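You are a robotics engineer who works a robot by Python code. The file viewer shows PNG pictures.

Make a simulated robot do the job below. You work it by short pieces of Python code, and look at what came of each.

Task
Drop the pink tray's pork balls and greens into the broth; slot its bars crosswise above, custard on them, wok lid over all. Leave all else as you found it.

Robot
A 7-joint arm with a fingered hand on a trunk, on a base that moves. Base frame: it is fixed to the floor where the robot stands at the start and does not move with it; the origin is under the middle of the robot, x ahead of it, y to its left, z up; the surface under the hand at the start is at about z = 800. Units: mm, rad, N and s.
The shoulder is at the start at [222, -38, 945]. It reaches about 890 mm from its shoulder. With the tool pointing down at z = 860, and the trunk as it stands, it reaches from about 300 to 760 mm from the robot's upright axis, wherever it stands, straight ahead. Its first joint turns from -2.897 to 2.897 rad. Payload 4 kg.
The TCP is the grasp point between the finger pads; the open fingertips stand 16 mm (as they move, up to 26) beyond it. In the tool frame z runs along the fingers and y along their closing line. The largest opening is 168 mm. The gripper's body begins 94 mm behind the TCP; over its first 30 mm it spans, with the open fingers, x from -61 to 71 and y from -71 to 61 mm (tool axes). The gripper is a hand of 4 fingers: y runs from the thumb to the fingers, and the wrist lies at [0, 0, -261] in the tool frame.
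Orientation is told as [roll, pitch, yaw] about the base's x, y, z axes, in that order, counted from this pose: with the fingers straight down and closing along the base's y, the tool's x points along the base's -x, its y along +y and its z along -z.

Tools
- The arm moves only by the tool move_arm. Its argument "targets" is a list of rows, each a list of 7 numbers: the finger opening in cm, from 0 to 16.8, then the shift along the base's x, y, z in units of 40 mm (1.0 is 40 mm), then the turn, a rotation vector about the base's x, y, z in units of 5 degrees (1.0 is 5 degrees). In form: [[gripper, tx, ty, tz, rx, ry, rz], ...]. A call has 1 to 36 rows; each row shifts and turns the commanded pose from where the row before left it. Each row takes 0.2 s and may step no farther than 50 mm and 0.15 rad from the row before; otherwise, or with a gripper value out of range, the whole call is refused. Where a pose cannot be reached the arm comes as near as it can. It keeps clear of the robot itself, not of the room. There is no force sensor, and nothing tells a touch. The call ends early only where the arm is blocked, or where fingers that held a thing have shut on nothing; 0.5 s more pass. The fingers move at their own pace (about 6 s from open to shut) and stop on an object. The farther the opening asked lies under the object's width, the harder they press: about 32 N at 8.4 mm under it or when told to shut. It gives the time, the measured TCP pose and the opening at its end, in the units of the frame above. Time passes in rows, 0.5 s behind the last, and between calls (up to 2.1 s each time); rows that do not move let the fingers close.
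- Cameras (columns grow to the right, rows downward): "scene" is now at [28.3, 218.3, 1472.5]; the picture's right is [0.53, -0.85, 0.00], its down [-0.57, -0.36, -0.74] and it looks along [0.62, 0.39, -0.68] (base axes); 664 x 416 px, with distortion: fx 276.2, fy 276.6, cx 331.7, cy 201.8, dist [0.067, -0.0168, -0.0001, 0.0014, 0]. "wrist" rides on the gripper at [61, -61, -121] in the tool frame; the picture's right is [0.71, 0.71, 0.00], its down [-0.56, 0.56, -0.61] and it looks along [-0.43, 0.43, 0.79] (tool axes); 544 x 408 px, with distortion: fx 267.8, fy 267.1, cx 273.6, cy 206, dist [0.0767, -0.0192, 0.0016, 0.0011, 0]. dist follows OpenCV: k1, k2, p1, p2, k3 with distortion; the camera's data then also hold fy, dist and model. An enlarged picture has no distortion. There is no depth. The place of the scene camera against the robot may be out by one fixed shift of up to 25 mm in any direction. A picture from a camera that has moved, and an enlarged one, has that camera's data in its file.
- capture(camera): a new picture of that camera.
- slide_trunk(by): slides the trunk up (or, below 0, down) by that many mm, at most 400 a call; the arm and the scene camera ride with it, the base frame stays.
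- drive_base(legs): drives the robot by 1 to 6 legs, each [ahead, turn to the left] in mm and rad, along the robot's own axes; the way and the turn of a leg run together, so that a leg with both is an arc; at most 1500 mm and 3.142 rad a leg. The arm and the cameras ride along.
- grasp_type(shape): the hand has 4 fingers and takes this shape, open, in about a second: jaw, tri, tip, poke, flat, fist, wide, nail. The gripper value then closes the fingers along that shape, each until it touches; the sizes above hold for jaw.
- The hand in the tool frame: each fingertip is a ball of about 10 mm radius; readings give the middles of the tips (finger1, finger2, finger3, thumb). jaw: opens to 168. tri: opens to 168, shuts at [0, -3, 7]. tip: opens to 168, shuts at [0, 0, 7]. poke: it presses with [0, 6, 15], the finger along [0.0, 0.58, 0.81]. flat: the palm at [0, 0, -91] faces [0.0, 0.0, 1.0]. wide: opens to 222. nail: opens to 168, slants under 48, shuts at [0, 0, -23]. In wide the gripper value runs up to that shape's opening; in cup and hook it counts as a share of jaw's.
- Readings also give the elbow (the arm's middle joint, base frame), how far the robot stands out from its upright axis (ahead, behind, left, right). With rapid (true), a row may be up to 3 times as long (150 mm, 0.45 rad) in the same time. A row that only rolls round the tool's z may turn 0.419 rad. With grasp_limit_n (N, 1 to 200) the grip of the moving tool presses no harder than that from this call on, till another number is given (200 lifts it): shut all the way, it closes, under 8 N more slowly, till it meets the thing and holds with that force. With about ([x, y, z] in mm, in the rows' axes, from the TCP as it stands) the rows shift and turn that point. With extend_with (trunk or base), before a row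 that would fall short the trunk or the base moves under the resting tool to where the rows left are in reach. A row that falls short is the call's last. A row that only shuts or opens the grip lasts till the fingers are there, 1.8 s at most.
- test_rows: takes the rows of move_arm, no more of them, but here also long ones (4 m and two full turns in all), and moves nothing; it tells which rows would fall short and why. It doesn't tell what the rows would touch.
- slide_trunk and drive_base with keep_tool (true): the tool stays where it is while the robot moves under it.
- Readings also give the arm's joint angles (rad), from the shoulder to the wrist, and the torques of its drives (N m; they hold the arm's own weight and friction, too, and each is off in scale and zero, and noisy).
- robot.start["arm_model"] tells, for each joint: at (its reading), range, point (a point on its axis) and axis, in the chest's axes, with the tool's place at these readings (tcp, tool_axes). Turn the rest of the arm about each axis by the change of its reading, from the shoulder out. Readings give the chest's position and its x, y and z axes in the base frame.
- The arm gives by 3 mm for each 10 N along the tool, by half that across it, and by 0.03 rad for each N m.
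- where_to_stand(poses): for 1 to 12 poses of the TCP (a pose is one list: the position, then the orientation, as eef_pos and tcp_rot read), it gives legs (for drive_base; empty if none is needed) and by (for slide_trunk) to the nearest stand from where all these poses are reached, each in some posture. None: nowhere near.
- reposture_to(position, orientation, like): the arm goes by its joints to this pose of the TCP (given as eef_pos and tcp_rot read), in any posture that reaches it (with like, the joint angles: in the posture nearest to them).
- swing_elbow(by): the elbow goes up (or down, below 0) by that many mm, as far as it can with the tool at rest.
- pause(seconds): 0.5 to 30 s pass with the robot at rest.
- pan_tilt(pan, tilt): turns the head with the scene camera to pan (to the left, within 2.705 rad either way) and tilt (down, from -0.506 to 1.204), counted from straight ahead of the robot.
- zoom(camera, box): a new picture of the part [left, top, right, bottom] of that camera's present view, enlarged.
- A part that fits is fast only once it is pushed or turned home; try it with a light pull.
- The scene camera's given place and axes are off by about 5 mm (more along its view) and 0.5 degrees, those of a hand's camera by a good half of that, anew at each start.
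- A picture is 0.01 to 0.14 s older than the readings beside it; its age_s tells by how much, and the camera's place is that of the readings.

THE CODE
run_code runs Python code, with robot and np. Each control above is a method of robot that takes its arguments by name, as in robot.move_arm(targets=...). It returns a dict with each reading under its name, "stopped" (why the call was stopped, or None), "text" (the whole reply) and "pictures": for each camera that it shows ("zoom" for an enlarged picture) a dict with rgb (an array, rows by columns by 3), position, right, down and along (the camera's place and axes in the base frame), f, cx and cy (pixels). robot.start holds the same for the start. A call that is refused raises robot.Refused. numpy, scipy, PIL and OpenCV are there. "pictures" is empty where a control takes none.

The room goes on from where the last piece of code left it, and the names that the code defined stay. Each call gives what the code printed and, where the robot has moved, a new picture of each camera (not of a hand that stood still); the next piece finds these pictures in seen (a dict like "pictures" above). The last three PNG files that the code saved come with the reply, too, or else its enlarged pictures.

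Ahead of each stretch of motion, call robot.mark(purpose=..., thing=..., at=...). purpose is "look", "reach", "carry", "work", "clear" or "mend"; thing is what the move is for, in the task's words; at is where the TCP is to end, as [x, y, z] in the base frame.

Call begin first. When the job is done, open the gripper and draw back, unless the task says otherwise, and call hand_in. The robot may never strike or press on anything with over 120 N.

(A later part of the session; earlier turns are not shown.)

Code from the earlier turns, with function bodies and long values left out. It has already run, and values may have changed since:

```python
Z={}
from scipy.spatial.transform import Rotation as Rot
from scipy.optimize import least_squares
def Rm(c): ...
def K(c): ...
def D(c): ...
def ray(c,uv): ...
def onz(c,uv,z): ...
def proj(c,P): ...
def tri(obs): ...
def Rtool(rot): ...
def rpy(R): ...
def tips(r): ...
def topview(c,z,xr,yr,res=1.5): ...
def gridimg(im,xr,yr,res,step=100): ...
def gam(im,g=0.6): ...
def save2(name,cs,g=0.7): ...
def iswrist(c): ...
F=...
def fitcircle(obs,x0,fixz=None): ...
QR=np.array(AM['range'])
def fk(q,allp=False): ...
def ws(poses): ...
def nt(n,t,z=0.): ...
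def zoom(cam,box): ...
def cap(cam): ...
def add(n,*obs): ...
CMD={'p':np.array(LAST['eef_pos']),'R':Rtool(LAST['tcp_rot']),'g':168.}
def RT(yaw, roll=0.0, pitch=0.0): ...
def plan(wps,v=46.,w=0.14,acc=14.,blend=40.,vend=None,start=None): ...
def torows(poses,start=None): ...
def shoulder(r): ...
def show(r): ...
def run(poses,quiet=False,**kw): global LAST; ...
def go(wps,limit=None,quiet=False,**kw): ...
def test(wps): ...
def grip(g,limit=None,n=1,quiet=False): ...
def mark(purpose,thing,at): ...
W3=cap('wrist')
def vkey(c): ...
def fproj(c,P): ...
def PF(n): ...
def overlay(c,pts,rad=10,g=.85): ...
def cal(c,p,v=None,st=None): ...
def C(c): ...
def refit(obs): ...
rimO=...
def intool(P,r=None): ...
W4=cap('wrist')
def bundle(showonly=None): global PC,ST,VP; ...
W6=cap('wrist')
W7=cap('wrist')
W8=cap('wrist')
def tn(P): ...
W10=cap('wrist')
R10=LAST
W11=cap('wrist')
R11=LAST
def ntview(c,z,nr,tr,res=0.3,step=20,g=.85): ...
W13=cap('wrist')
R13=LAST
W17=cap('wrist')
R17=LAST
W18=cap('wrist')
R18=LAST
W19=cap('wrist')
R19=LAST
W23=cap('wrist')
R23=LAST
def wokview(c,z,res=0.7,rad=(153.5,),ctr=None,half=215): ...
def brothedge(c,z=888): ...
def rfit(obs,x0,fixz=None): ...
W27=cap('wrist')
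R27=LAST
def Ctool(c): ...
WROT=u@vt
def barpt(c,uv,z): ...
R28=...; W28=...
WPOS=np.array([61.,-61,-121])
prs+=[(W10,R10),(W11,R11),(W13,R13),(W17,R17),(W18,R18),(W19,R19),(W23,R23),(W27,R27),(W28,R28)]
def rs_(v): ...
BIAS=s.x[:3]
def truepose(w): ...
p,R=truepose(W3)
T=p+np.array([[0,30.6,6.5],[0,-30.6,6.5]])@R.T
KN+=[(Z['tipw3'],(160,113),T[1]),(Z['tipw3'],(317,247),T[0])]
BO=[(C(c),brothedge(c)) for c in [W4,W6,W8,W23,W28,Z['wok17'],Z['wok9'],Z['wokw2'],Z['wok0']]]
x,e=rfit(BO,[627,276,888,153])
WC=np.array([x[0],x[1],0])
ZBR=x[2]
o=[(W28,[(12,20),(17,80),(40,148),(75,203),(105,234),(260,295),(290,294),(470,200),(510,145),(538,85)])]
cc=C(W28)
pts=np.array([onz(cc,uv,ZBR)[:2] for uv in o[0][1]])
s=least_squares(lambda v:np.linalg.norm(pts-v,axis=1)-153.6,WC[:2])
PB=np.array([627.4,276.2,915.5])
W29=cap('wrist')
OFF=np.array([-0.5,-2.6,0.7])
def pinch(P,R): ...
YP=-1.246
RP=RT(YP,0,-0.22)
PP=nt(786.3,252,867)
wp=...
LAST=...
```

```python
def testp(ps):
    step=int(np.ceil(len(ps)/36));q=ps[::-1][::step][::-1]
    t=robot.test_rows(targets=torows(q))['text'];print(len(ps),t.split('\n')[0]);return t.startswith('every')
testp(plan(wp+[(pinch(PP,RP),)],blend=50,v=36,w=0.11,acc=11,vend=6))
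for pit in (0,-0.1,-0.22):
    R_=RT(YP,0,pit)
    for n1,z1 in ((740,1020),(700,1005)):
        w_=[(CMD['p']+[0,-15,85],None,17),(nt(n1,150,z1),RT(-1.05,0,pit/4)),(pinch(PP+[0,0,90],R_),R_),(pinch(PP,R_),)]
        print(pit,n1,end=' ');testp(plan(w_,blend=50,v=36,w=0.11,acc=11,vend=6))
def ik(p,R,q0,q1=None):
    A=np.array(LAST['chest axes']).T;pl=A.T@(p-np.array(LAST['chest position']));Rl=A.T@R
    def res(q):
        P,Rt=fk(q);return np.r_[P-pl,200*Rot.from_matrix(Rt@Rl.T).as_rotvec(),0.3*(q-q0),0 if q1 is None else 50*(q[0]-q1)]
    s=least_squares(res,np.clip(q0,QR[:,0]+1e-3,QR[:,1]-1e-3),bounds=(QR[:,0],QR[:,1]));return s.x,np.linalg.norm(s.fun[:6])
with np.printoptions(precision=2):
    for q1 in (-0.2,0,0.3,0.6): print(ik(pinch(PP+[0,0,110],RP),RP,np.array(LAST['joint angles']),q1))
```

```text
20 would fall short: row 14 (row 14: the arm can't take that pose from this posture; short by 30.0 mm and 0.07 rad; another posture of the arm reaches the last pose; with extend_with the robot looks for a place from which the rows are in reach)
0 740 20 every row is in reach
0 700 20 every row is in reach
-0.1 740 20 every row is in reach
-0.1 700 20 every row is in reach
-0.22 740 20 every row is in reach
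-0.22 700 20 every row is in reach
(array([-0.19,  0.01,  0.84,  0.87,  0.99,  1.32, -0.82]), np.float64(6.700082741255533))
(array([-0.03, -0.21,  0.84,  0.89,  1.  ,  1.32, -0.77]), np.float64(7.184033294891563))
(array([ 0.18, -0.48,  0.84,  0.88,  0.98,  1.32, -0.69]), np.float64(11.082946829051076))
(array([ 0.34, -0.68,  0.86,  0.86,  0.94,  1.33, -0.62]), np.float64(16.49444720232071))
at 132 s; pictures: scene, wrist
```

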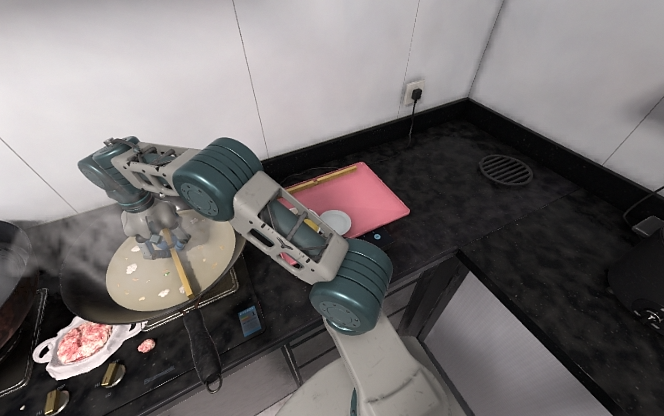

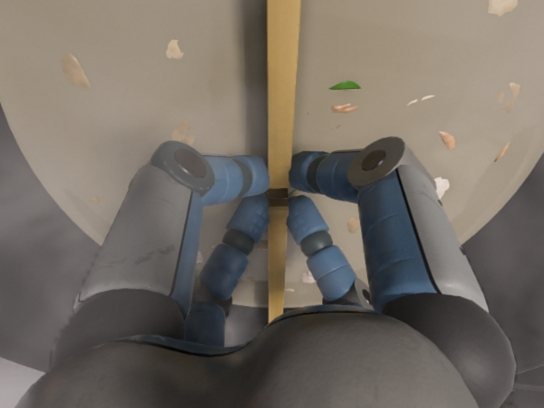

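```python
RP=RT(YP,0,-0.15);PP=nt(785.7,252,867)
wp=[(CMD['p']+[0,-15,85],None,17),(nt(725,170,1010),RT(-1.1)),(pinch(PP+[0,0,95],RP),RT(YP,0,-0.05)),(pinch(PP+[0,0,30],RP),RP)]
kw=dict(blend=50,v=34,w=0.10,acc=11,vend=6)
if testp(plan(wp+[(pinch(PP,RP),)],**kw)):
    mark('clear','first bar',CMD['p']+[0,0,85])
    r=robot.grasp_type(shape='tip');LAST=r;CMD['g']=168.
    W30=cap('wrist');R30=LAST;Z['b30w']=zoom('wrist',[180,80,370,260])
    mark('reach','second bar',pinch(PP,RP))
    go(wp,limit=14,**kw)
    W31=cap('wrist');R31=LAST
    Z['b31w']=zoom('wrist',[180,80,370,260]);Z['b31s']=zoom('scene',[240,150,330,215]);Z['wok31']=zoom('scene',[90,180,260,330])
    save2('a.png',[W30,Z['wok31']],1);save2('b.png',[Z['b31w'],Z['b31s']],1)
```

```text
21 every row is in reach
t 137.8 stopped None pos [825.9, 1.0, 903.4] rot [-0.003, -0.151, -1.243] open 16.9 err [0.8 0.4 0.7]
 q [0.213, -0.424, 0.845, 1.121, 0.393, 1.178, -0.18] tq [-0.48, 0.36, -16.28, -6.17, 0.22, -0.05, 0.02] 
 tips [[124.5, 0.2, -12.8], [-0.3, 18.7, 7.0], [-123.5, 0.2, -12.9], [-0.5, -17.9, 7.0]] 
 shoulder [ 368.5 -178.1 1088.7] elbow [561.3, -70.2, 1234.0] base [149.8, -209.8, 0.301]
 extra ["joints allow a turn about the tool's z of: [3.142, -2.793]"]
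at 138 s; pictures: scene, wrist, a.png, b.png
```

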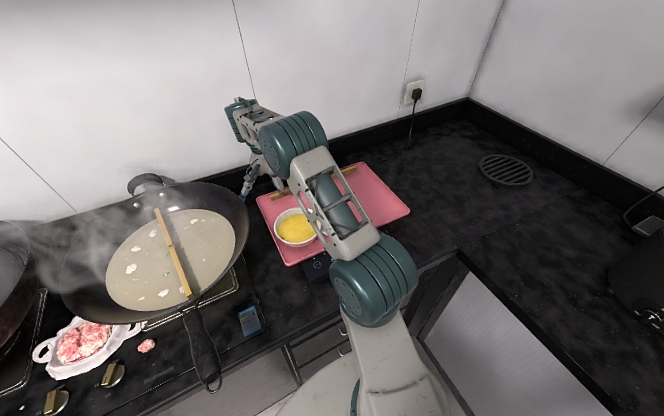

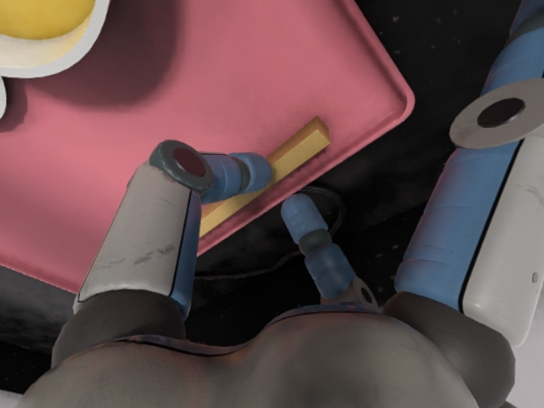

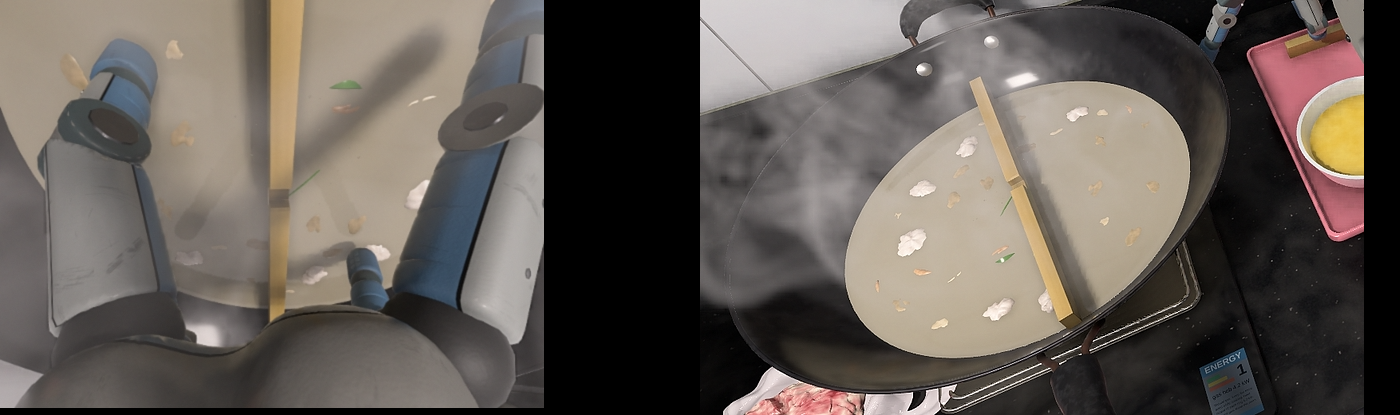

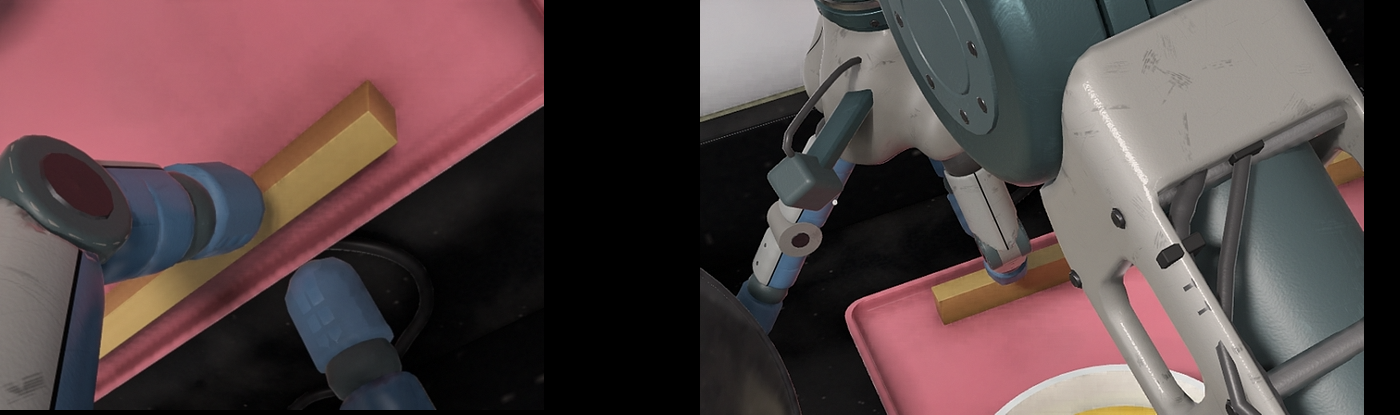

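```python
for a,b in [((369,110),(238,301)),((397,143),(231,287)),((367,80),(245,325))]:
    P,e=tri([(C(Z['b31w']),a),(C(Z['b31s']),b)]);print(tn(P),e)
print([tn(onz(C(Z['b31w']),uv,873)) for uv in [(369,110),(397,143),(104,320),(101,358)]],tn(onz(C(Z['b31w']),(367,80),855.3)))
print('rim',[tn(onz(C(Z['b31w']),uv,863)) for uv in [(400,203),(393,188)]])
p,R=truepose(W31);print('pinch',tn(p+6.5*R[:,2]),tn(np.array(LAST['eef_pos'])+BIAS+6.5*R[:,2]))
save2('a.png',[overlay(Z['b31w'],p+np.array(LAST['fingertips'])@R.T,9),overlay(Z['b31s'],p+np.array(LAST['fingertips'])@R.T,9)],1)
```

```text
[777.8 216.4 874.3] [0.3 0.3]
[789.4 216.5 874.2] [0.1 0.1]
[778.2 217.1 855.9] [0.2 0.2]
[array([778.2, 216.5, 873. ]), array([790. , 216.7, 873. ]), array([781.2, 334.6, 873. ]), array([792.8, 353.2, 873. ])] [778.4 217.1 855.3]
rim [array([811.6, 230.9, 863. ]), array([806. , 229.3, 863. ])]
pinch [785.7 250.8 895.7] [786.8 251.2 897.7]
at 138 s; pictures: a.png
```

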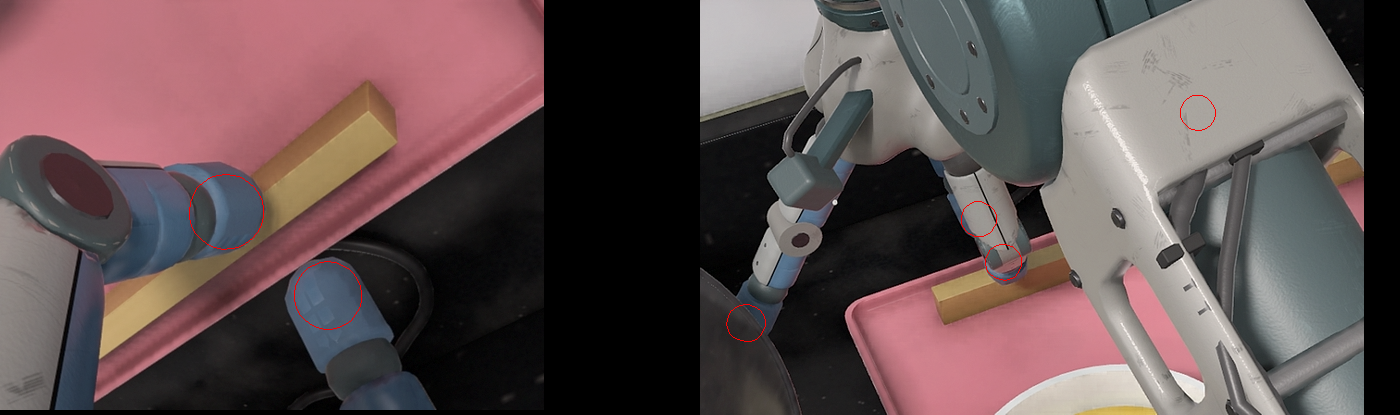

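```python
RP2=RT(YP+0.02,0,-0.15)
PP=nt(778.2,252,867.6)
mark('reach','second bar',pinch(PP,RP2))
ps=[(pinch(nt(n,252,z),R_),R_,17) for n,z,R_ in [(785,891,RP),(784.3,883,RP),(784,877,RP),(783.3,873.5,RP),(781.3,871,RP),(779.5,869,RP2),(778.2,867.6,RP2)]]
run(ps)
Z['b32w']=zoom('wrist',[180,80,370,260]);Z['b32s']=zoom('scene',[250,170,310,212])
r=grip(0,limit=4,n=2)
Z['b33w']=zoom('wrist',[180,80,370,260]);Z['b33s']=zoom('scene',[250,170,310,212])
save2('a.png',[Z['b32w'],Z['b32s']],1);save2('b.png',[Z['b33w'],Z['b33s']],1)
```

```text
t 139.6 stopped None pos [818.0, -3.6, 874.8] rot [0.004, -0.151, -1.229] open 17.6 err [ 0.1 -2.   1.5]
 q [0.288, -0.515, 0.866, 1.19, 0.326, 1.089, -0.106] tq [-0.65, -0.84, -14.72, -4.81, -0.16, 0.38, 0.02] 
 tips [[124.5, 0.2, -12.8], [0.1, 18.8, 7.2], [-123.5, 0.2, -12.9], [-0.5, -17.9, 7.0]] 
 shoulder [ 369.2 -191.  1091.8] elbow [561.8, -79.5, 1232.9] base [149.9, -209.8, 0.301]
 extra ["joints allow a turn about the tool's z of: [3.142, -2.793]"]
t 140.9 stopped None pos [819.4, -3.2, 876.4] rot [0.005, -0.152, -1.226] open 4.7 err [ 1.5 -1.6  3.1]
 q [0.29, -0.517, 0.864, 1.19, 0.325, 1.087, -0.105] tq [-0.54, -0.16, -13.98, -4.06, 0.09, 0.7, -0.03] 
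 tips [[113.3, 0.2, -4.1], [-0.2, 16.2, 7.6], [-113.3, -0.1, -3.7], [-0.2, -10.9, 6.9]] 
 shoulder [ 369.2 -191.1 1091.8] elbow [562.4, -77.3, 1236.9] base [149.8, -209.8, 0.301]
 extra ["joints allow a turn about the tool's z of: [3.142, -2.793]"]
at 141 s; pictures: scene, wrist, a.png, b.png
```

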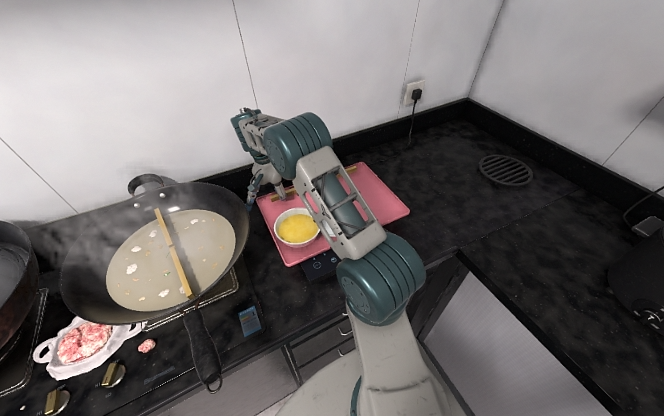

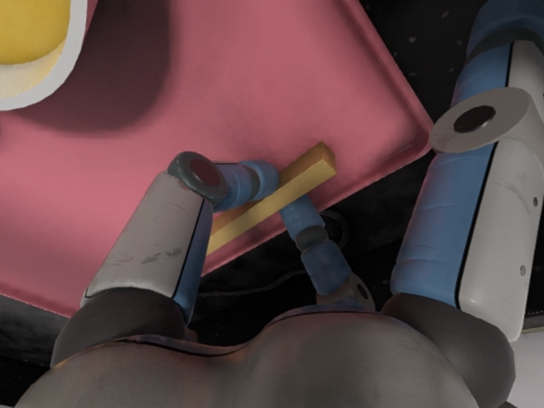

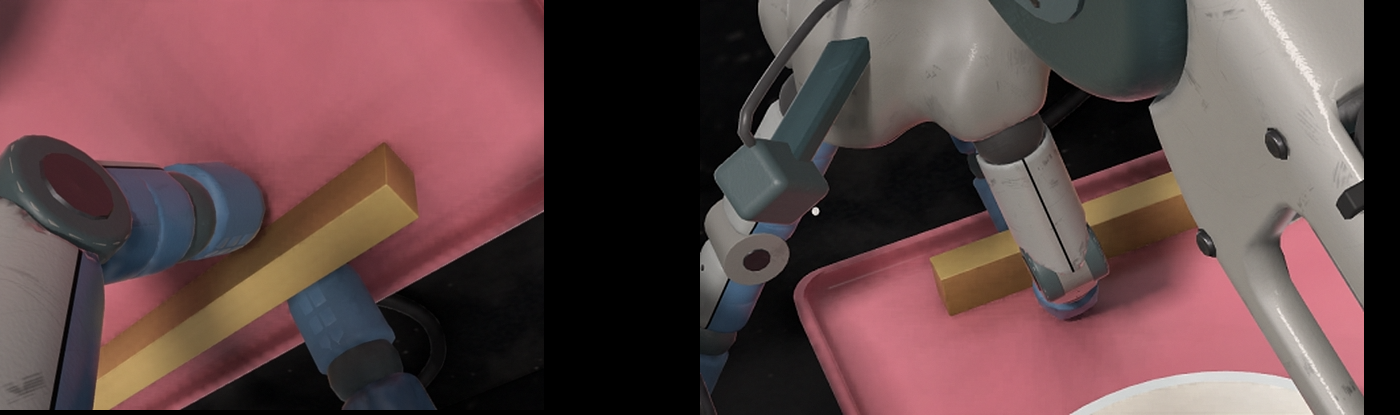

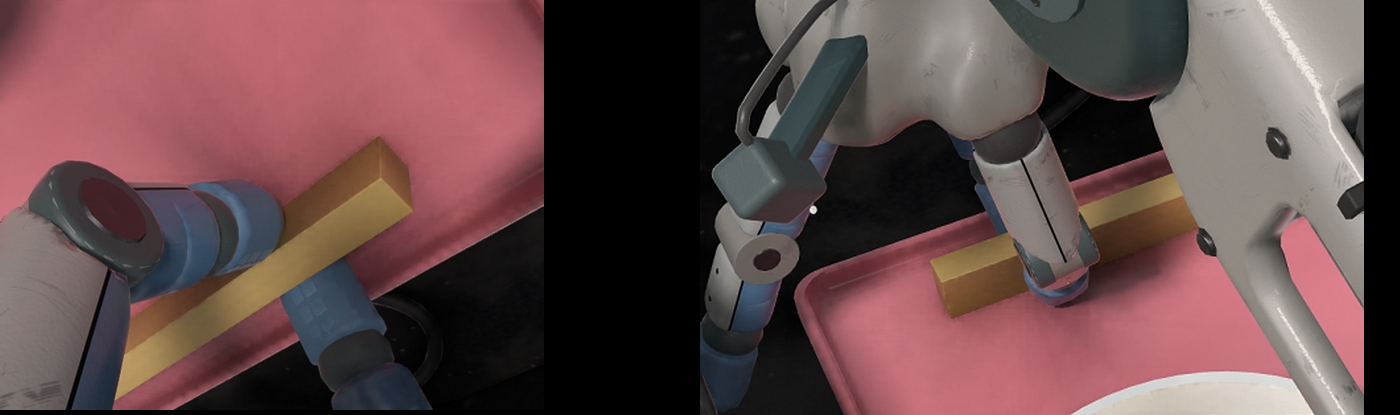

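```python
RP3=RT(YP+0.045,0,-0.15)
ps=[(pinch(nt(n,252,z),R_),R_,0) for n,z,R_ in [(775,868.3,RP2),(771.5,868,RP3),(770,866,RP3),(770,864,RP3)]]
run(ps)
Z['b34w']=zoom('wrist',[180,80,370,260]);Z['b34s']=zoom('scene',[250,170,310,212])
save2('b.png',[Z['b34w'],Z['b34s']],1)
```

```text
t 141.9 stopped None pos [811.3, -4.7, 876.8] rot [0.018, -0.151, -1.205] open 4.6 err [ 1.2 -0.6  7.1]
 q [0.314, -0.55, 0.826, 1.262, 0.302, 1.042, -0.096] tq [0.46, -0.06, -10.35, -1.56, 0.03, 1.3, -0.02] 
 tips [[107.0, 0.3, -0.4], [-0.2, 16.2, 7.6], [-107.2, 0.2, 0.6], [-0.2, -10.9, 6.9]] 
 shoulder [ 368.9 -195.1 1092. ] elbow [555.7, -84.0, 1242.9] base [149.9, -209.8, 0.301]
 extra ["joints allow a turn about the tool's z of: [3.142, -2.793]"]
at 142 s; pictures: scene, wrist, b.png
```

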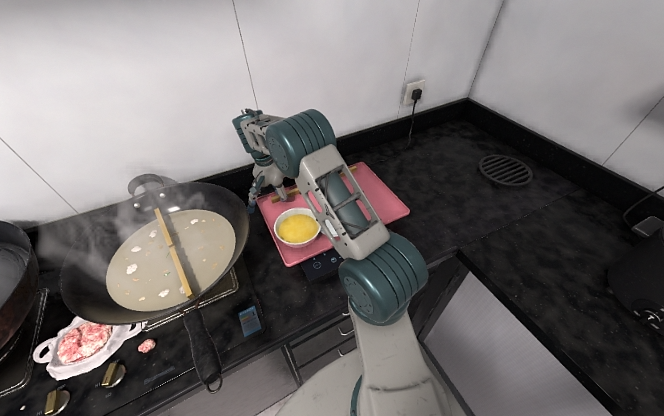

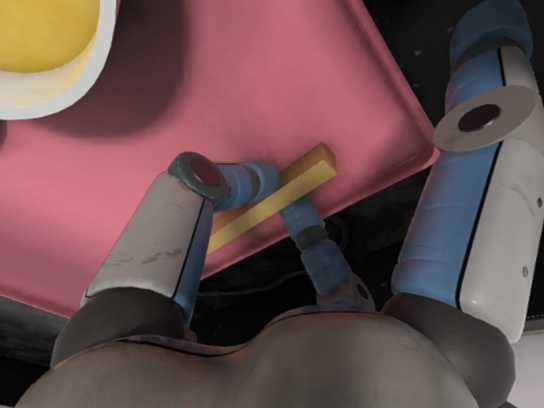

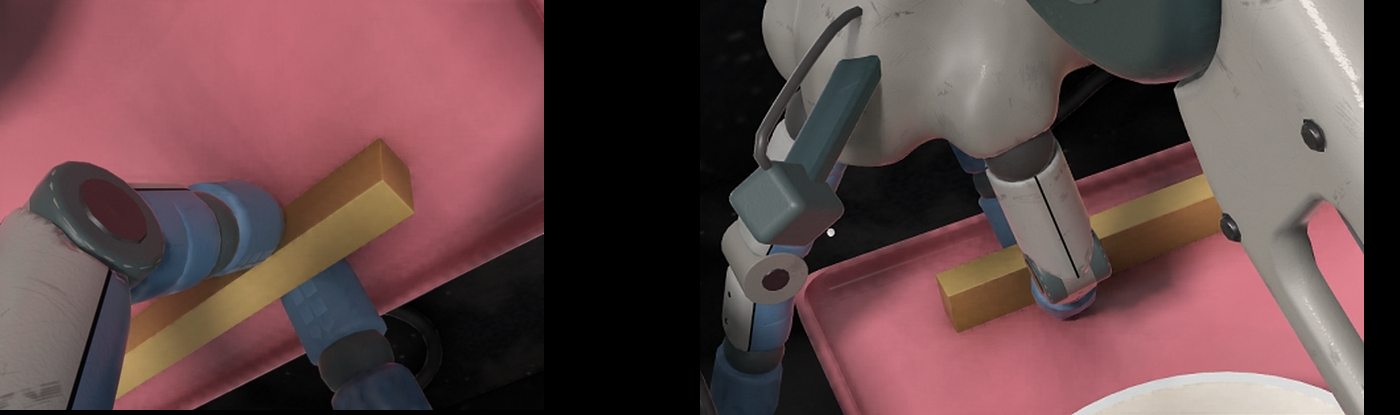

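```python
def ony(c,uv,y):
    o,d=ray(Ctool(c),uv);return o+d*(y-o[1])/d[1]
a,b,c_=ony(Z['b34w'],(381,179),-3.35),ony(Z['b34w'],(380,139),-3.35),ony(Z['b34w'],(125,352),-3.35)
print(a,b,c_,np.linalg.norm(a-b),ony(Z['b34w'],(414,211),8.65),ony(Z['b34w'],(118,392),8.65))
u=(c_-a)/np.linalg.norm(c_-a);v=np.array([0,-3.35,7.2])-a;print('along',v@u,'under top',np.linalg.norm(v-(v@u)*u),'angle',np.degrees(np.arctan2(u[2],-u[0])))
for a,b in [((381,179),(248,297)),((414,211),(236,275)),((380,139),(258,332))]:
    P,e=tri([(C(Z['b34w']),a),(C(Z['b34s']),b)]);print(tn(P),e)
p,R=truepose(Z['b34w']);print([tn(x) for x in p+np.array(LAST['fingertips'])@R.T])
save2('a.png',[overlay(Z['b34w'],p+np.array(LAST['fingertips'])@R.T,10),overlay(Z['b34s'],p+np.array(LAST['fingertips'])@R.T,10)],1)
```

```text
[33.7 -3.4 -2.5] [36.4 -3.4 13.9] [-62.9  -3.4  15.2] 16.5980997949035 [33.7  8.7 -1.6] [-84.5   8.7  20.7]
along 34.923326322913034 under top 3.469107433532227 angle 10.41391175988819
[767.1 217.1 873.3] [0.7 0.7]
[779.  216.5 872.9] [0.5 0.5]
[768.8 217.7 854.3] [0.5 0.5]
[array([766.7, 145.4, 860.6]), array([789.3, 251.4, 868.9]), array([779.6, 357. , 891.5]), array([762.2, 253. , 869.2])]
at 142 s; pictures: a.png
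```

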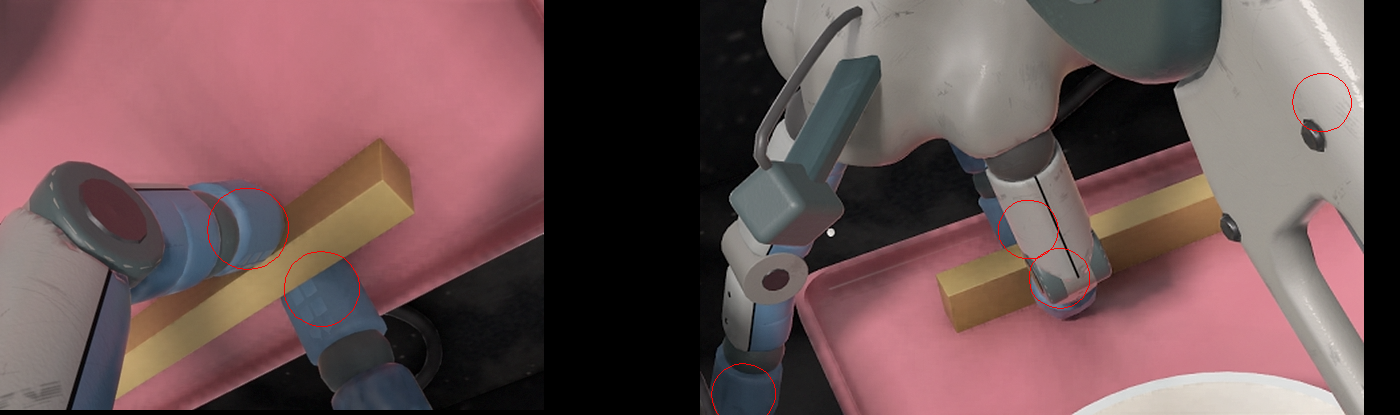

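```python
PP=nt(773.8,252,865.8);p=pinch(PP,RP3)
mark('mend','second bar',p)
run([(pinch(nt(773,252,867),RP3),RP3,15),(p,RP3,15),(p,RP3,15)])
r=grip(0,limit=4,n=2)
Z['b35w']=zoom('wrist',[180,80,370,260]);Z['b35s']=zoom('scene',[250,170,310,212])
save2('b.png',[Z['b35w'],Z['b35s']],1)
```

```text
t 143.0 stopped None pos [812.7, -4.1, 874.4] rot [0.002, -0.151, -1.2] open 15.3 err [-1.  -1.1  2.9]
 q [0.3, -0.534, 0.845, 1.232, 0.316, 1.066, -0.115] tq [-1.11, 0.25, -13.72, -5.25, 0.16, 0.02, -0.03] 
 tips [[107.0, 0.3, -0.4], [0.9, 17.5, 5.4], [-107.2, 0.2, 0.6], [-0.4, -15.4, 5.8]] 
 shoulder [ 368.9 -192.9 1091.9] elbow [560.8, -81.4, 1238.0] base [149.8, -209.8, 0.301]
 extra ["joints allow a turn about the tool's z of: [3.142, -2.793]"]
t 144.5 stopped None pos [814.1, -3.5, 874.0] rot [0.008, -0.153, -1.201] open 7.5 err [ 0.4 -0.5  2.5]
 q [0.3, -0.536, 0.843, 1.232, 0.314, 1.063, -0.113] tq [-0.36, -0.13, -12.78, -3.51, 0.05, 0.71, -0.03] 
 tips [[110.1, 0.3, -2.8], [0.0, 16.3, 6.2], [-111.1, 0.2, -2.0], [0.2, -11.3, 6.1]] 
 shoulder [ 369.1 -192.8 1091.8] elbow [559.3, -79.5, 1240.2] base [149.9, -209.8, 0.301]
 extra ["joints allow a turn about the tool's z of: [3.142, -2.793]"]
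at 144 s; pictures: scene, wrist, b.png
```

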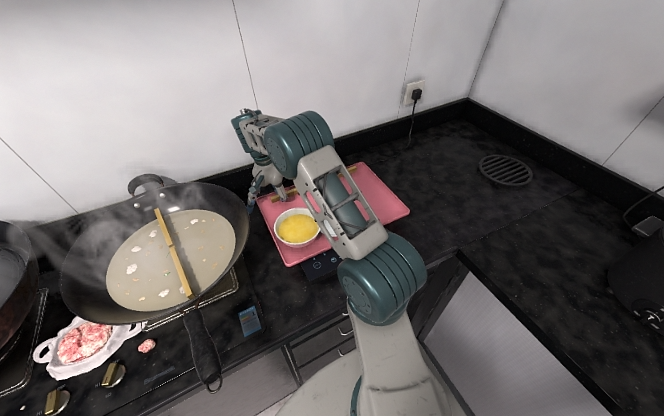

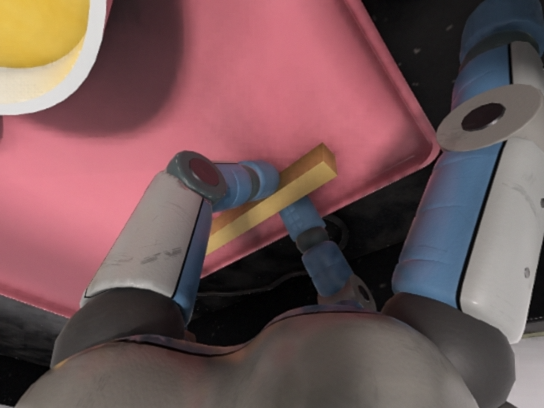

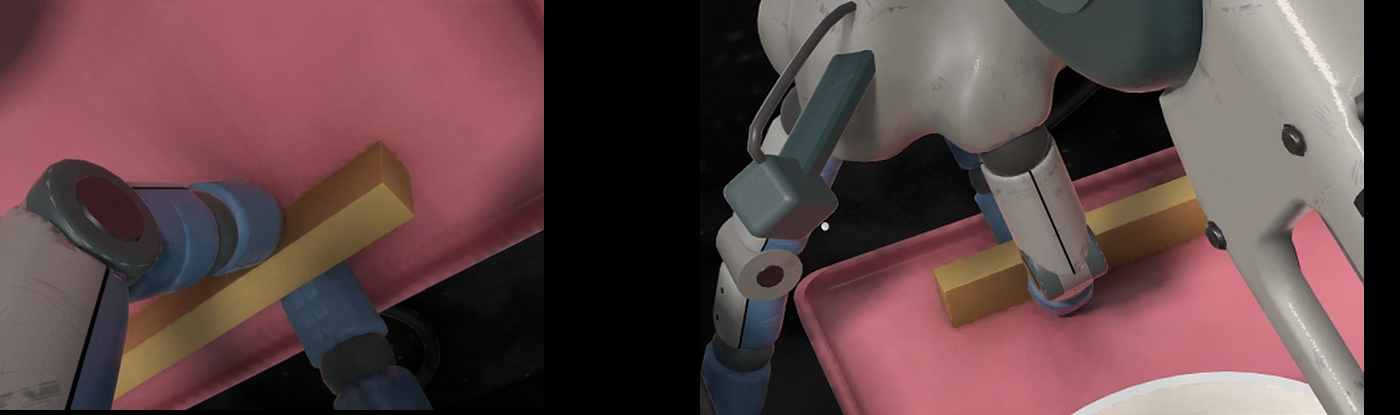

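```python
R_=RT(-1.13,0,-0.06);P1=nt(748,254,955)
wp=[(pinch(nt(770,252,895),RT(-1.19,0,-0.13)),RT(-1.19,0,-0.13)),(pinch(P1,R_),R_)]
Rv=RT(-1.05)
if testp(plan(wp+[(pinch(nt(722,255,1040),Rv),Rv),(pinch(nt(718,250,1160),Rv),Rv)],v=25,acc=7,blend=15)):
    mark('work','second bar',pinch(P1,R_))
    go(wp,v=20,acc=6,blend=15)
    W36=cap('wrist');Z['b36s']=zoom('scene',[230,110,420,240])
```

```text
16 every row is in reach
t 146.6 stopped None pos [790.8, -13.0, 963.0] rot [-0.001, -0.062, -1.132] open 4.9 err [0.9 0.2 2.2]
 q [0.351, -0.538, 0.616, 1.297, 0.187, 1.229, -0.129] tq [-0.33, 0.51, -14.42, -6.66, 0.14, 0.11, 0.0] 
 tips [[117.0, 0.7, -5.4], [0.0, 16.3, 6.2], [-116.7, -0.7, -6.1], [-0.2, -10.6, 7.9]] 
 shoulder [ 369.  -201.2 1091.8] elbow [528.5, -118.1, 1283.0] base [149.9, -209.8, 0.301]
 extra ["joints allow a turn about the tool's z of: [3.142, -2.793]"]
at 147 s; pictures: scene, wrist, 257_zoom.png
```

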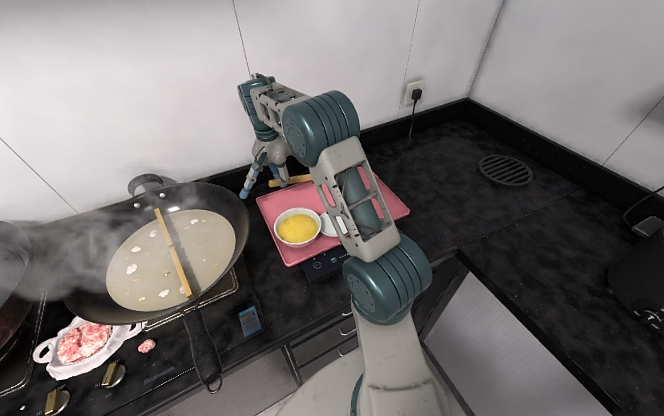

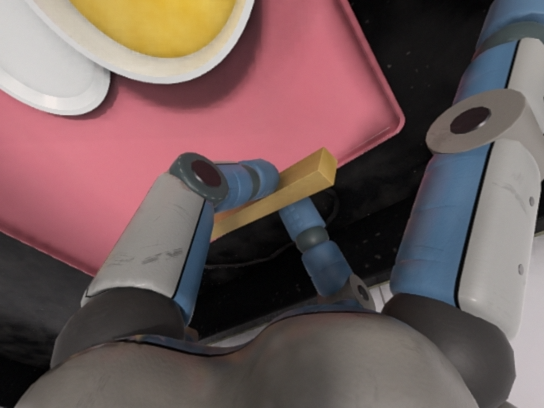

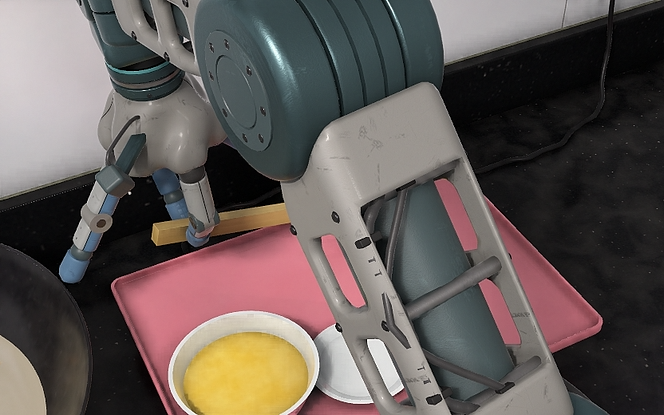

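```python
def barstate(c,a,b,y=-3.3):
    a,b=ony(c,a,y),ony(c,b,y);u=(b-a)/np.linalg.norm(b-a);v=np.array([0,y,7.])-a
    print('along',(v@u).round(1),'off edge',np.linalg.norm(v-(v@u)*u).round(1),'angle',np.degrees(np.arctan2(u[2],-u[0])).round(1))
barstate(W36,(319,171),(213,229))
P2=nt(724,254,1075);Rv=RT(-1.05)
mark('work','second bar',pinch(P2,Rv))
go([(pinch(nt(730,254,1005),Rv),RT(-1.07,0,-0.01)),(pinch(P2,Rv),Rv)],v=20,acc=6,blend=20)
W37=cap('wrist');Z['b37s']=zoom('scene',[230,90,420,240]);Z['b37w']=zoom('wrist',[180,80,370,260])
```

```text
along 33.9 off edge 6.4 angle 18.1
t 149.1 stopped None pos [765.5, -22.3, 1082.0] rot [-0.002, 0.0, -1.051] open 4.9 err [-1.7 -1.5  1.2]
 q [0.33, -0.445, 0.454, 1.129, -0.021, 1.559, -0.087] tq [-0.64, 0.61, -13.09, -6.88, -0.05, 0.09, 0.07] 
 tips [[117.0, 0.7, -5.4], [0.0, 16.3, 6.2], [-116.7, -0.7, -6.1], [-0.2, -10.6, 7.9]] 
 shoulder [ 369.2 -197.7 1091.8] elbow [502.5, -139.1, 1310.6] base [149.8, -209.8, 0.301]
 extra ["joints allow a turn about the tool's z of: [3.84, -3.316]"]
at 149 s; pictures: scene, wrist, 261_zoom.png, 262_zoom.png
```

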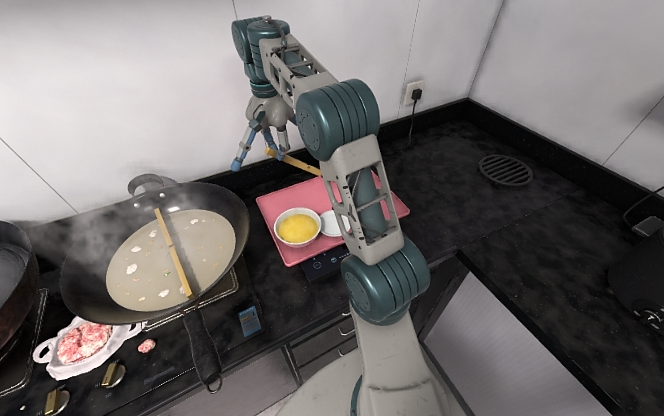

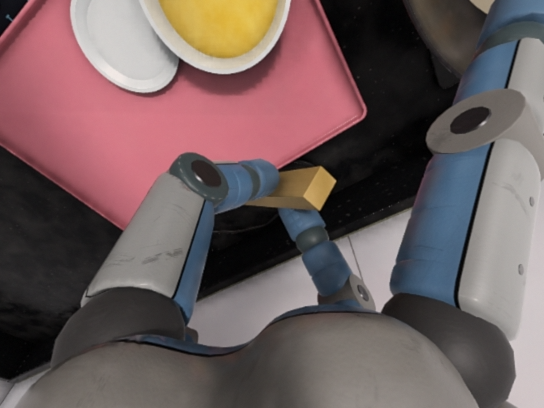

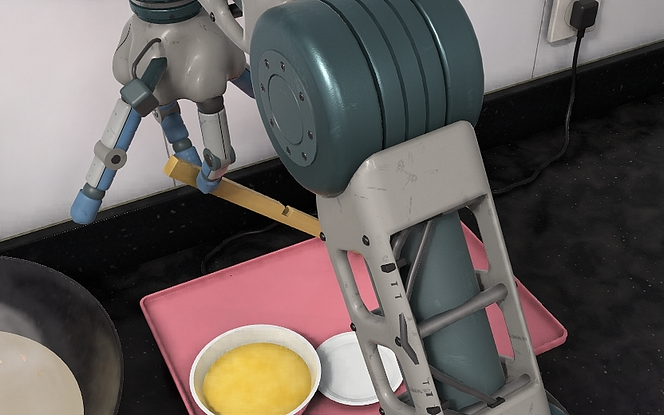

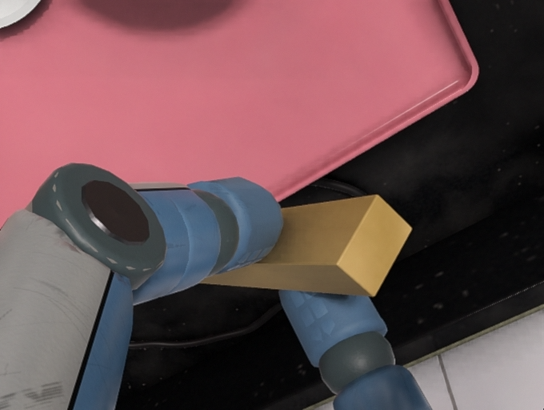

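```python
barstate(Z['b37w'],(337,265),(258,262))
P3=nt(718,250,1160)
mark('work','second bar',pinch(P3,Rv))
go([(pinch(P3,Rv),Rv)],v=13,acc=6,vend=2)
W38=cap('wrist');Z['b38s']=zoom('scene',[220,80,420,240]);Z['b38w']=zoom('wrist',[180,60,380,260])
```

```text
along 32.7 off edge 4.8 angle 46.2
t 151.7 stopped None pos [759.0, -19.4, 1166.5] rot [-0.002, 0.002, -1.051] open 6.5 err [-1.3 -0.6  0.7]
 q [0.084, -0.122, 0.501, 0.75, 0.003, 1.892, -0.187] tq [-0.28, 0.34, -12.98, -5.82, -0.06, 0.01, 0.06] 
 tips [[117.0, 0.7, -5.4], [0.0, 16.3, 6.2], [-116.7, -0.7, -6.1], [-0.4, -11.6, 7.3]] 
 shoulder [ 365.4 -157.  1092. ] elbow [512.6, -105.0, 1303.8] base [149.8, -209.8, 0.301]
 extra ["joints allow a turn about the tool's z of: [3.316, -2.967]"]
at 152 s; pictures: scene, wrist, 266_zoom.png, 267_zoom.png
```

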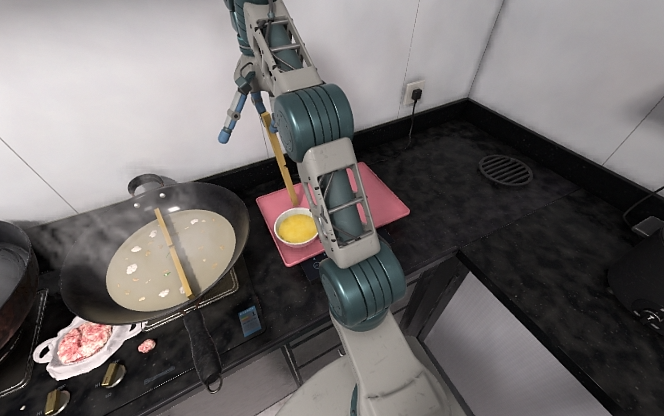

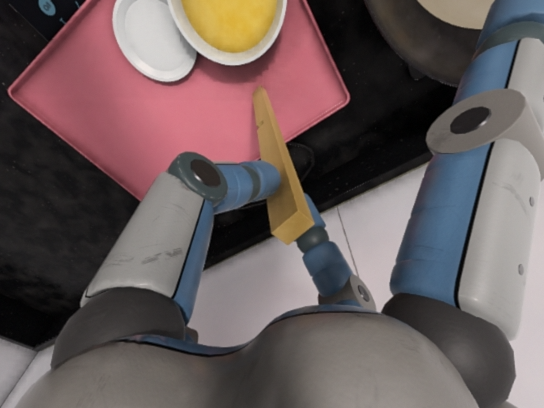

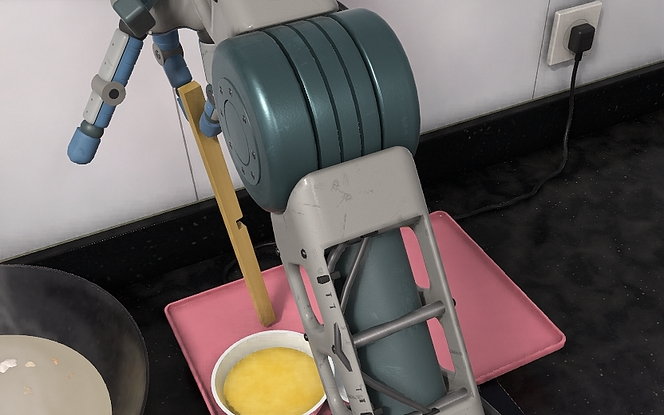

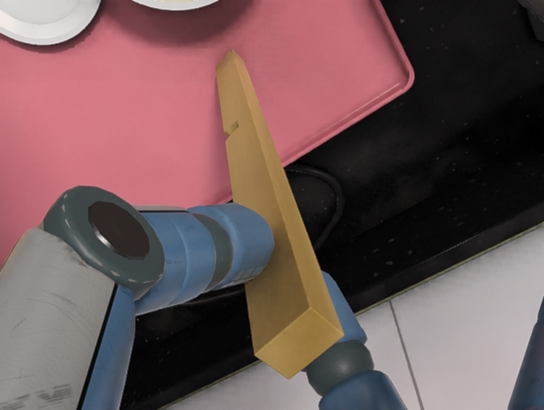

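```python
Z['f38s']=zoom('scene',[275,188,315,213]);Z['f38w']=zoom('wrist',[230,70,290,115]);Z['t38s']=zoom('scene',[245,100,285,125])
save2('a.png',[Z['f38s'],Z['f38w']],1)
for a,b in [((233,48),(265,326)),((216,66),(275,321)),((311,306),(184,95)),((344,335),(177,88)),((254,355),(200,86))]:
    P,e=tri([(C(Z['b38w']),a),(C(Z['b38s']),b)]);print(tn(P),e)
p,R=truepose(W38);print(tn(p+R@[0,2.4,6.8]))
barstate(Z['b38w'],(254,355),(216,66))
```

```text
[712.9 273.9 868.1] [0.9 0.9]
[716.6 289.9 866.6] [0.6 0.6]
[ 712.5  235.3 1190.2] [0.6 0.6]
[ 721.8  232.2 1193.2] [0.6 0.6]
[ 714.5  251.7 1194.3] [1.1 1.1]
[ 719.   248.8 1160.1]
along 35.3 off edge 6.8 angle 82.6
at 152 s; pictures: a.png
```

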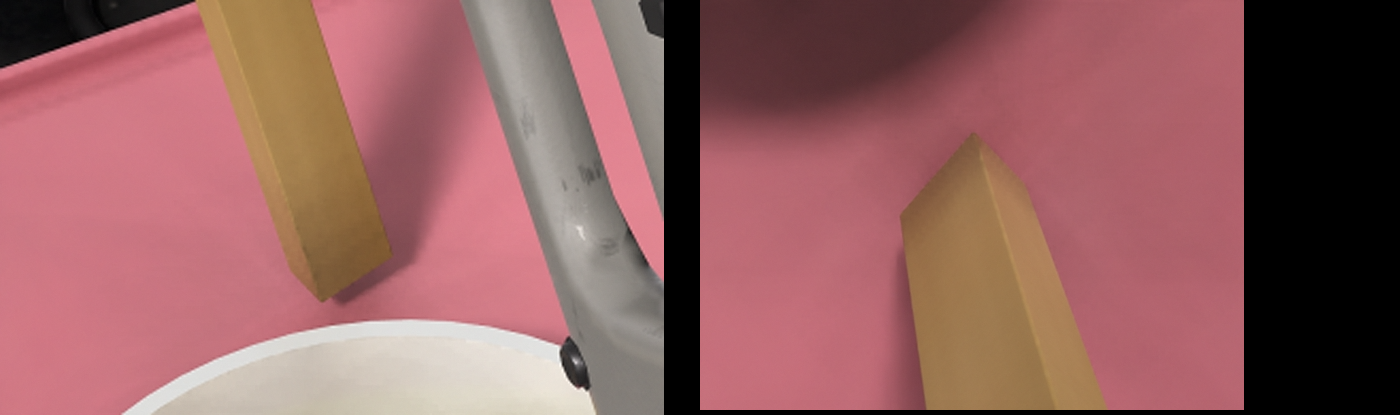

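```python
ft=[]
for a,b in [((274,132),(323,302)),((200,218),(393,256)),((327,188),(288,263))]:
    P,e=tri([(C(Z['f38w']),a),(C(Z['f38s']),b)]);print(tn(P),e);ft.append(P)
print(tn(np.array(LAST['eef_pos'])))
RL=RT(-1.264)
P4=nt(718,200,1147.5)
wp=[(pinch(nt(718,200,1159),RL),RL),(pinch(P4,RL),RL)]
def arcposes(tc,zc,a0,Rr=293.6,n0=718):
    a1=np.degrees(np.arccos((868.5-zc)/Rr));aa=[];a=a0
    steps=[1.5,3,4.5,5.5]+[6.3]*11+[5,3.5,2.3,1.2,0.6];steps=np.array(steps)*(a1-a0)/sum(steps);out=[]
    for a in a0+np.cumsum(steps):
        rr=Rr+2*np.clip((a-15)/15,0,1);pit=0.15*np.clip((a-58)/26,0,1);R_=RT(-1.264,0,pit)
        out.append((pinch(nt(n0,tc+rr*np.sin(np.radians(a)),zc+rr*np.cos(np.radians(a))),R_),R_,0))
    return out
ps=plan(wp,v=12,w=0.05,acc=4,vend=2,blend=6)
if testp(ps+arcposes(242,855,-8)):
    mark('work','second bar',pinch(P4,RL))
    run(ps)
    W39=cap('wrist');Z['b39s']=zoom('scene',[200,80,400,240]);Z['f39s']=zoom('scene',[262,193,302,218]);Z['f39w']=zoom('wrist',[230,70,290,115]);Z['b39w']=zoom('wrist',[180,60,380,260])
    save2('a.png',[Z['f39s'],Z['f39w']],1);save2('b.png',[Z['b39s'],Z['b39w']],1)
```

```text
[713.  274.1 866.4] [0.1 0.1]
[717.1 291.3 868. ] [0.4 0.4]
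[724.3 271.2 868.5] [0.2 0.2]
[ 717.5  247.7 1166.5]
30 every row is in reach
t 153.9 stopped None pos [744.4, 27.9, 1155.0] rot [-0.003, -0.002, -1.263] open 7.7 err [-0.8 -0.9  1.7]
 q [-0.007, -0.113, 0.482, 0.827, -0.002, 1.836, 0.113] tq [0.28, 0.13, -12.38, -5.59, 0.06, 0.01, 0.04] 
 tips [[117.0, 0.7, -5.4], [0.0, 16.3, 6.2], [-116.7, -0.7, -6.1], [0.1, -10.3, 5.5]] 
 shoulder [ 361.4 -142.5 1092. ] elbow [502.3, -82.0, 1307.1] base [149.8, -209.8, 0.301]
 extra ["joints allow a turn about the tool's z of: [3.142, -3.142]"]
at 154 s; pictures: scene, wrist, a.png, b.png
```

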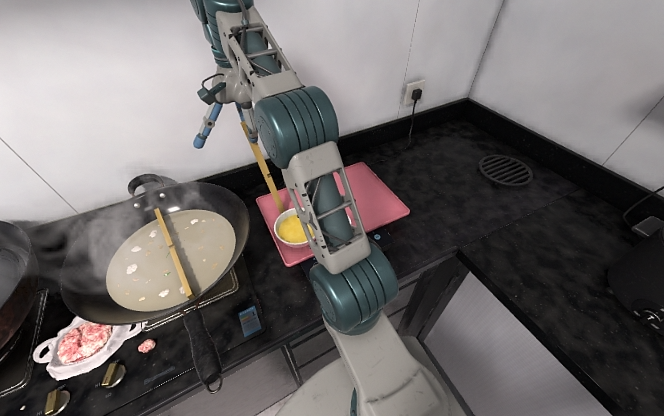

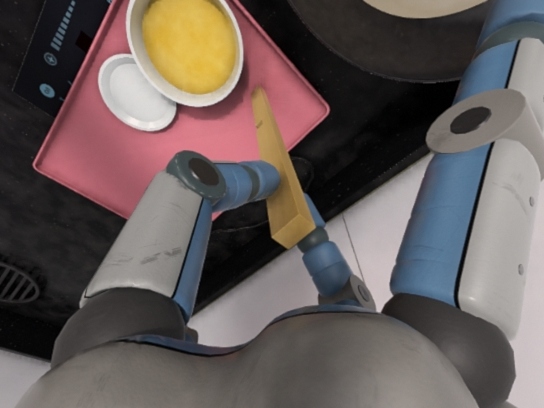

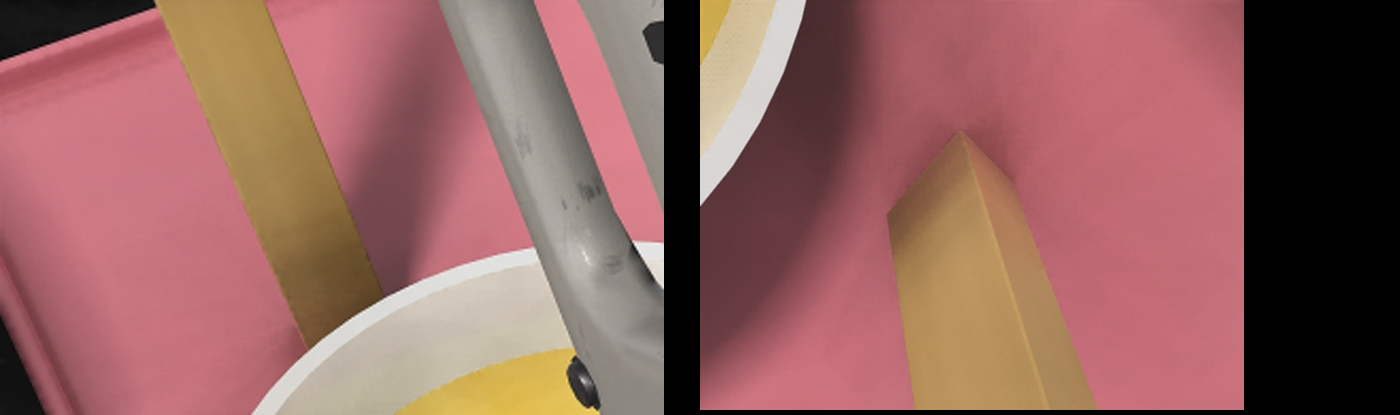

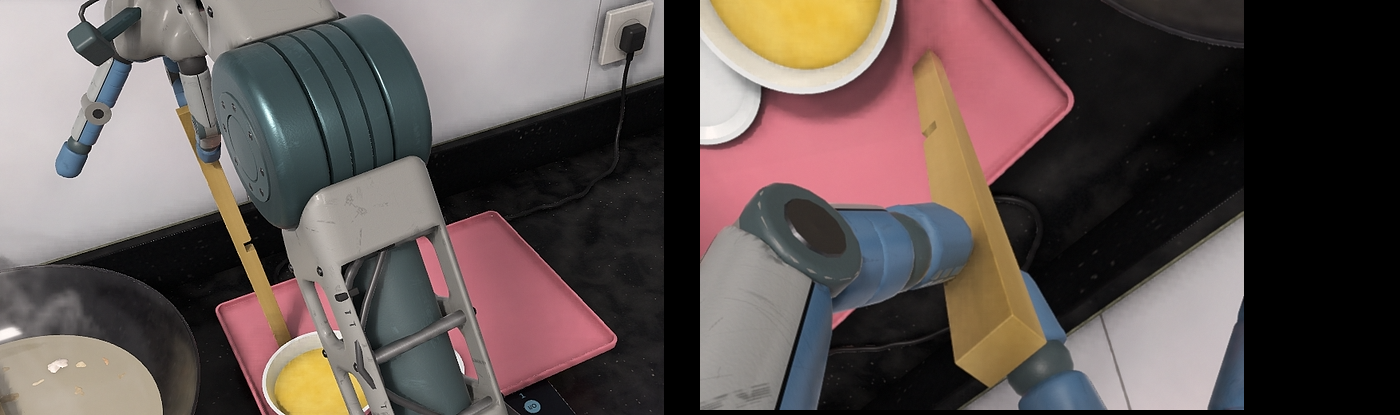

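```python
fr=[tn(onz(C(Z['f39w']),uv,z)) for uv,z in [((262,130),855.5),((187,216),857.5),((314,183),855.5)]];print(fr)
ARC=arcposes(fr[1][1],853.7,np.degrees(np.arcsin((200-fr[1][1])/293.6)))
print([tn(p[0]+OFF) for p in ARC[:8]])
mark('work','second bar',ARC[-1][0])
run(ARC[:7])
W40=cap('wrist');Z['b40s']=zoom('scene',[220,80,420,240])
```

```text
[array([707.5, 225.1, 855.5]), array([707.6, 243. , 857.5]), array([719. , 225. , 855.5])]
[array([ 717.6,  207.4, 1151.6]), array([ 717.6,  222.6, 1153.1]), array([ 717.6,  245.4, 1153.8]), array([ 717.6,  273.3, 1152.2]), array([ 717.6,  304.8, 1147.2]), array([ 717.6,  335.8, 1139.2]), array([ 717.6,  365.9, 1128.2]), array([ 717.6,  394.7, 1113.8])]
t 155.8 stopped None pos [794.8, -130.1, 1129.0] rot [-0.004, 0.0, -1.263] open 6.4 err [-0.5 -0.6  1.5]
 q [0.22, -0.035, 0.487, 0.913, -0.002, 1.745, -0.194] tq [-0.45, 0.73, -12.4, -5.43, 0.05, 0.0, 0.02] 
 tips [[117.0, 0.7, -5.4], [-0.2, 15.1, 7.5], [-116.7, -0.7, -6.1], [0.6, -11.4, 6.7]] 
 shoulder [ 368.7 -179.4 1092. ] elbow [522.6, -165.9, 1307.8] base [149.8, -209.8, 0.301]
 extra ["joints allow a turn about the tool's z of: [3.316, -2.967]"]
at 156 s; pictures: scene, wrist, 282_zoom.png
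```

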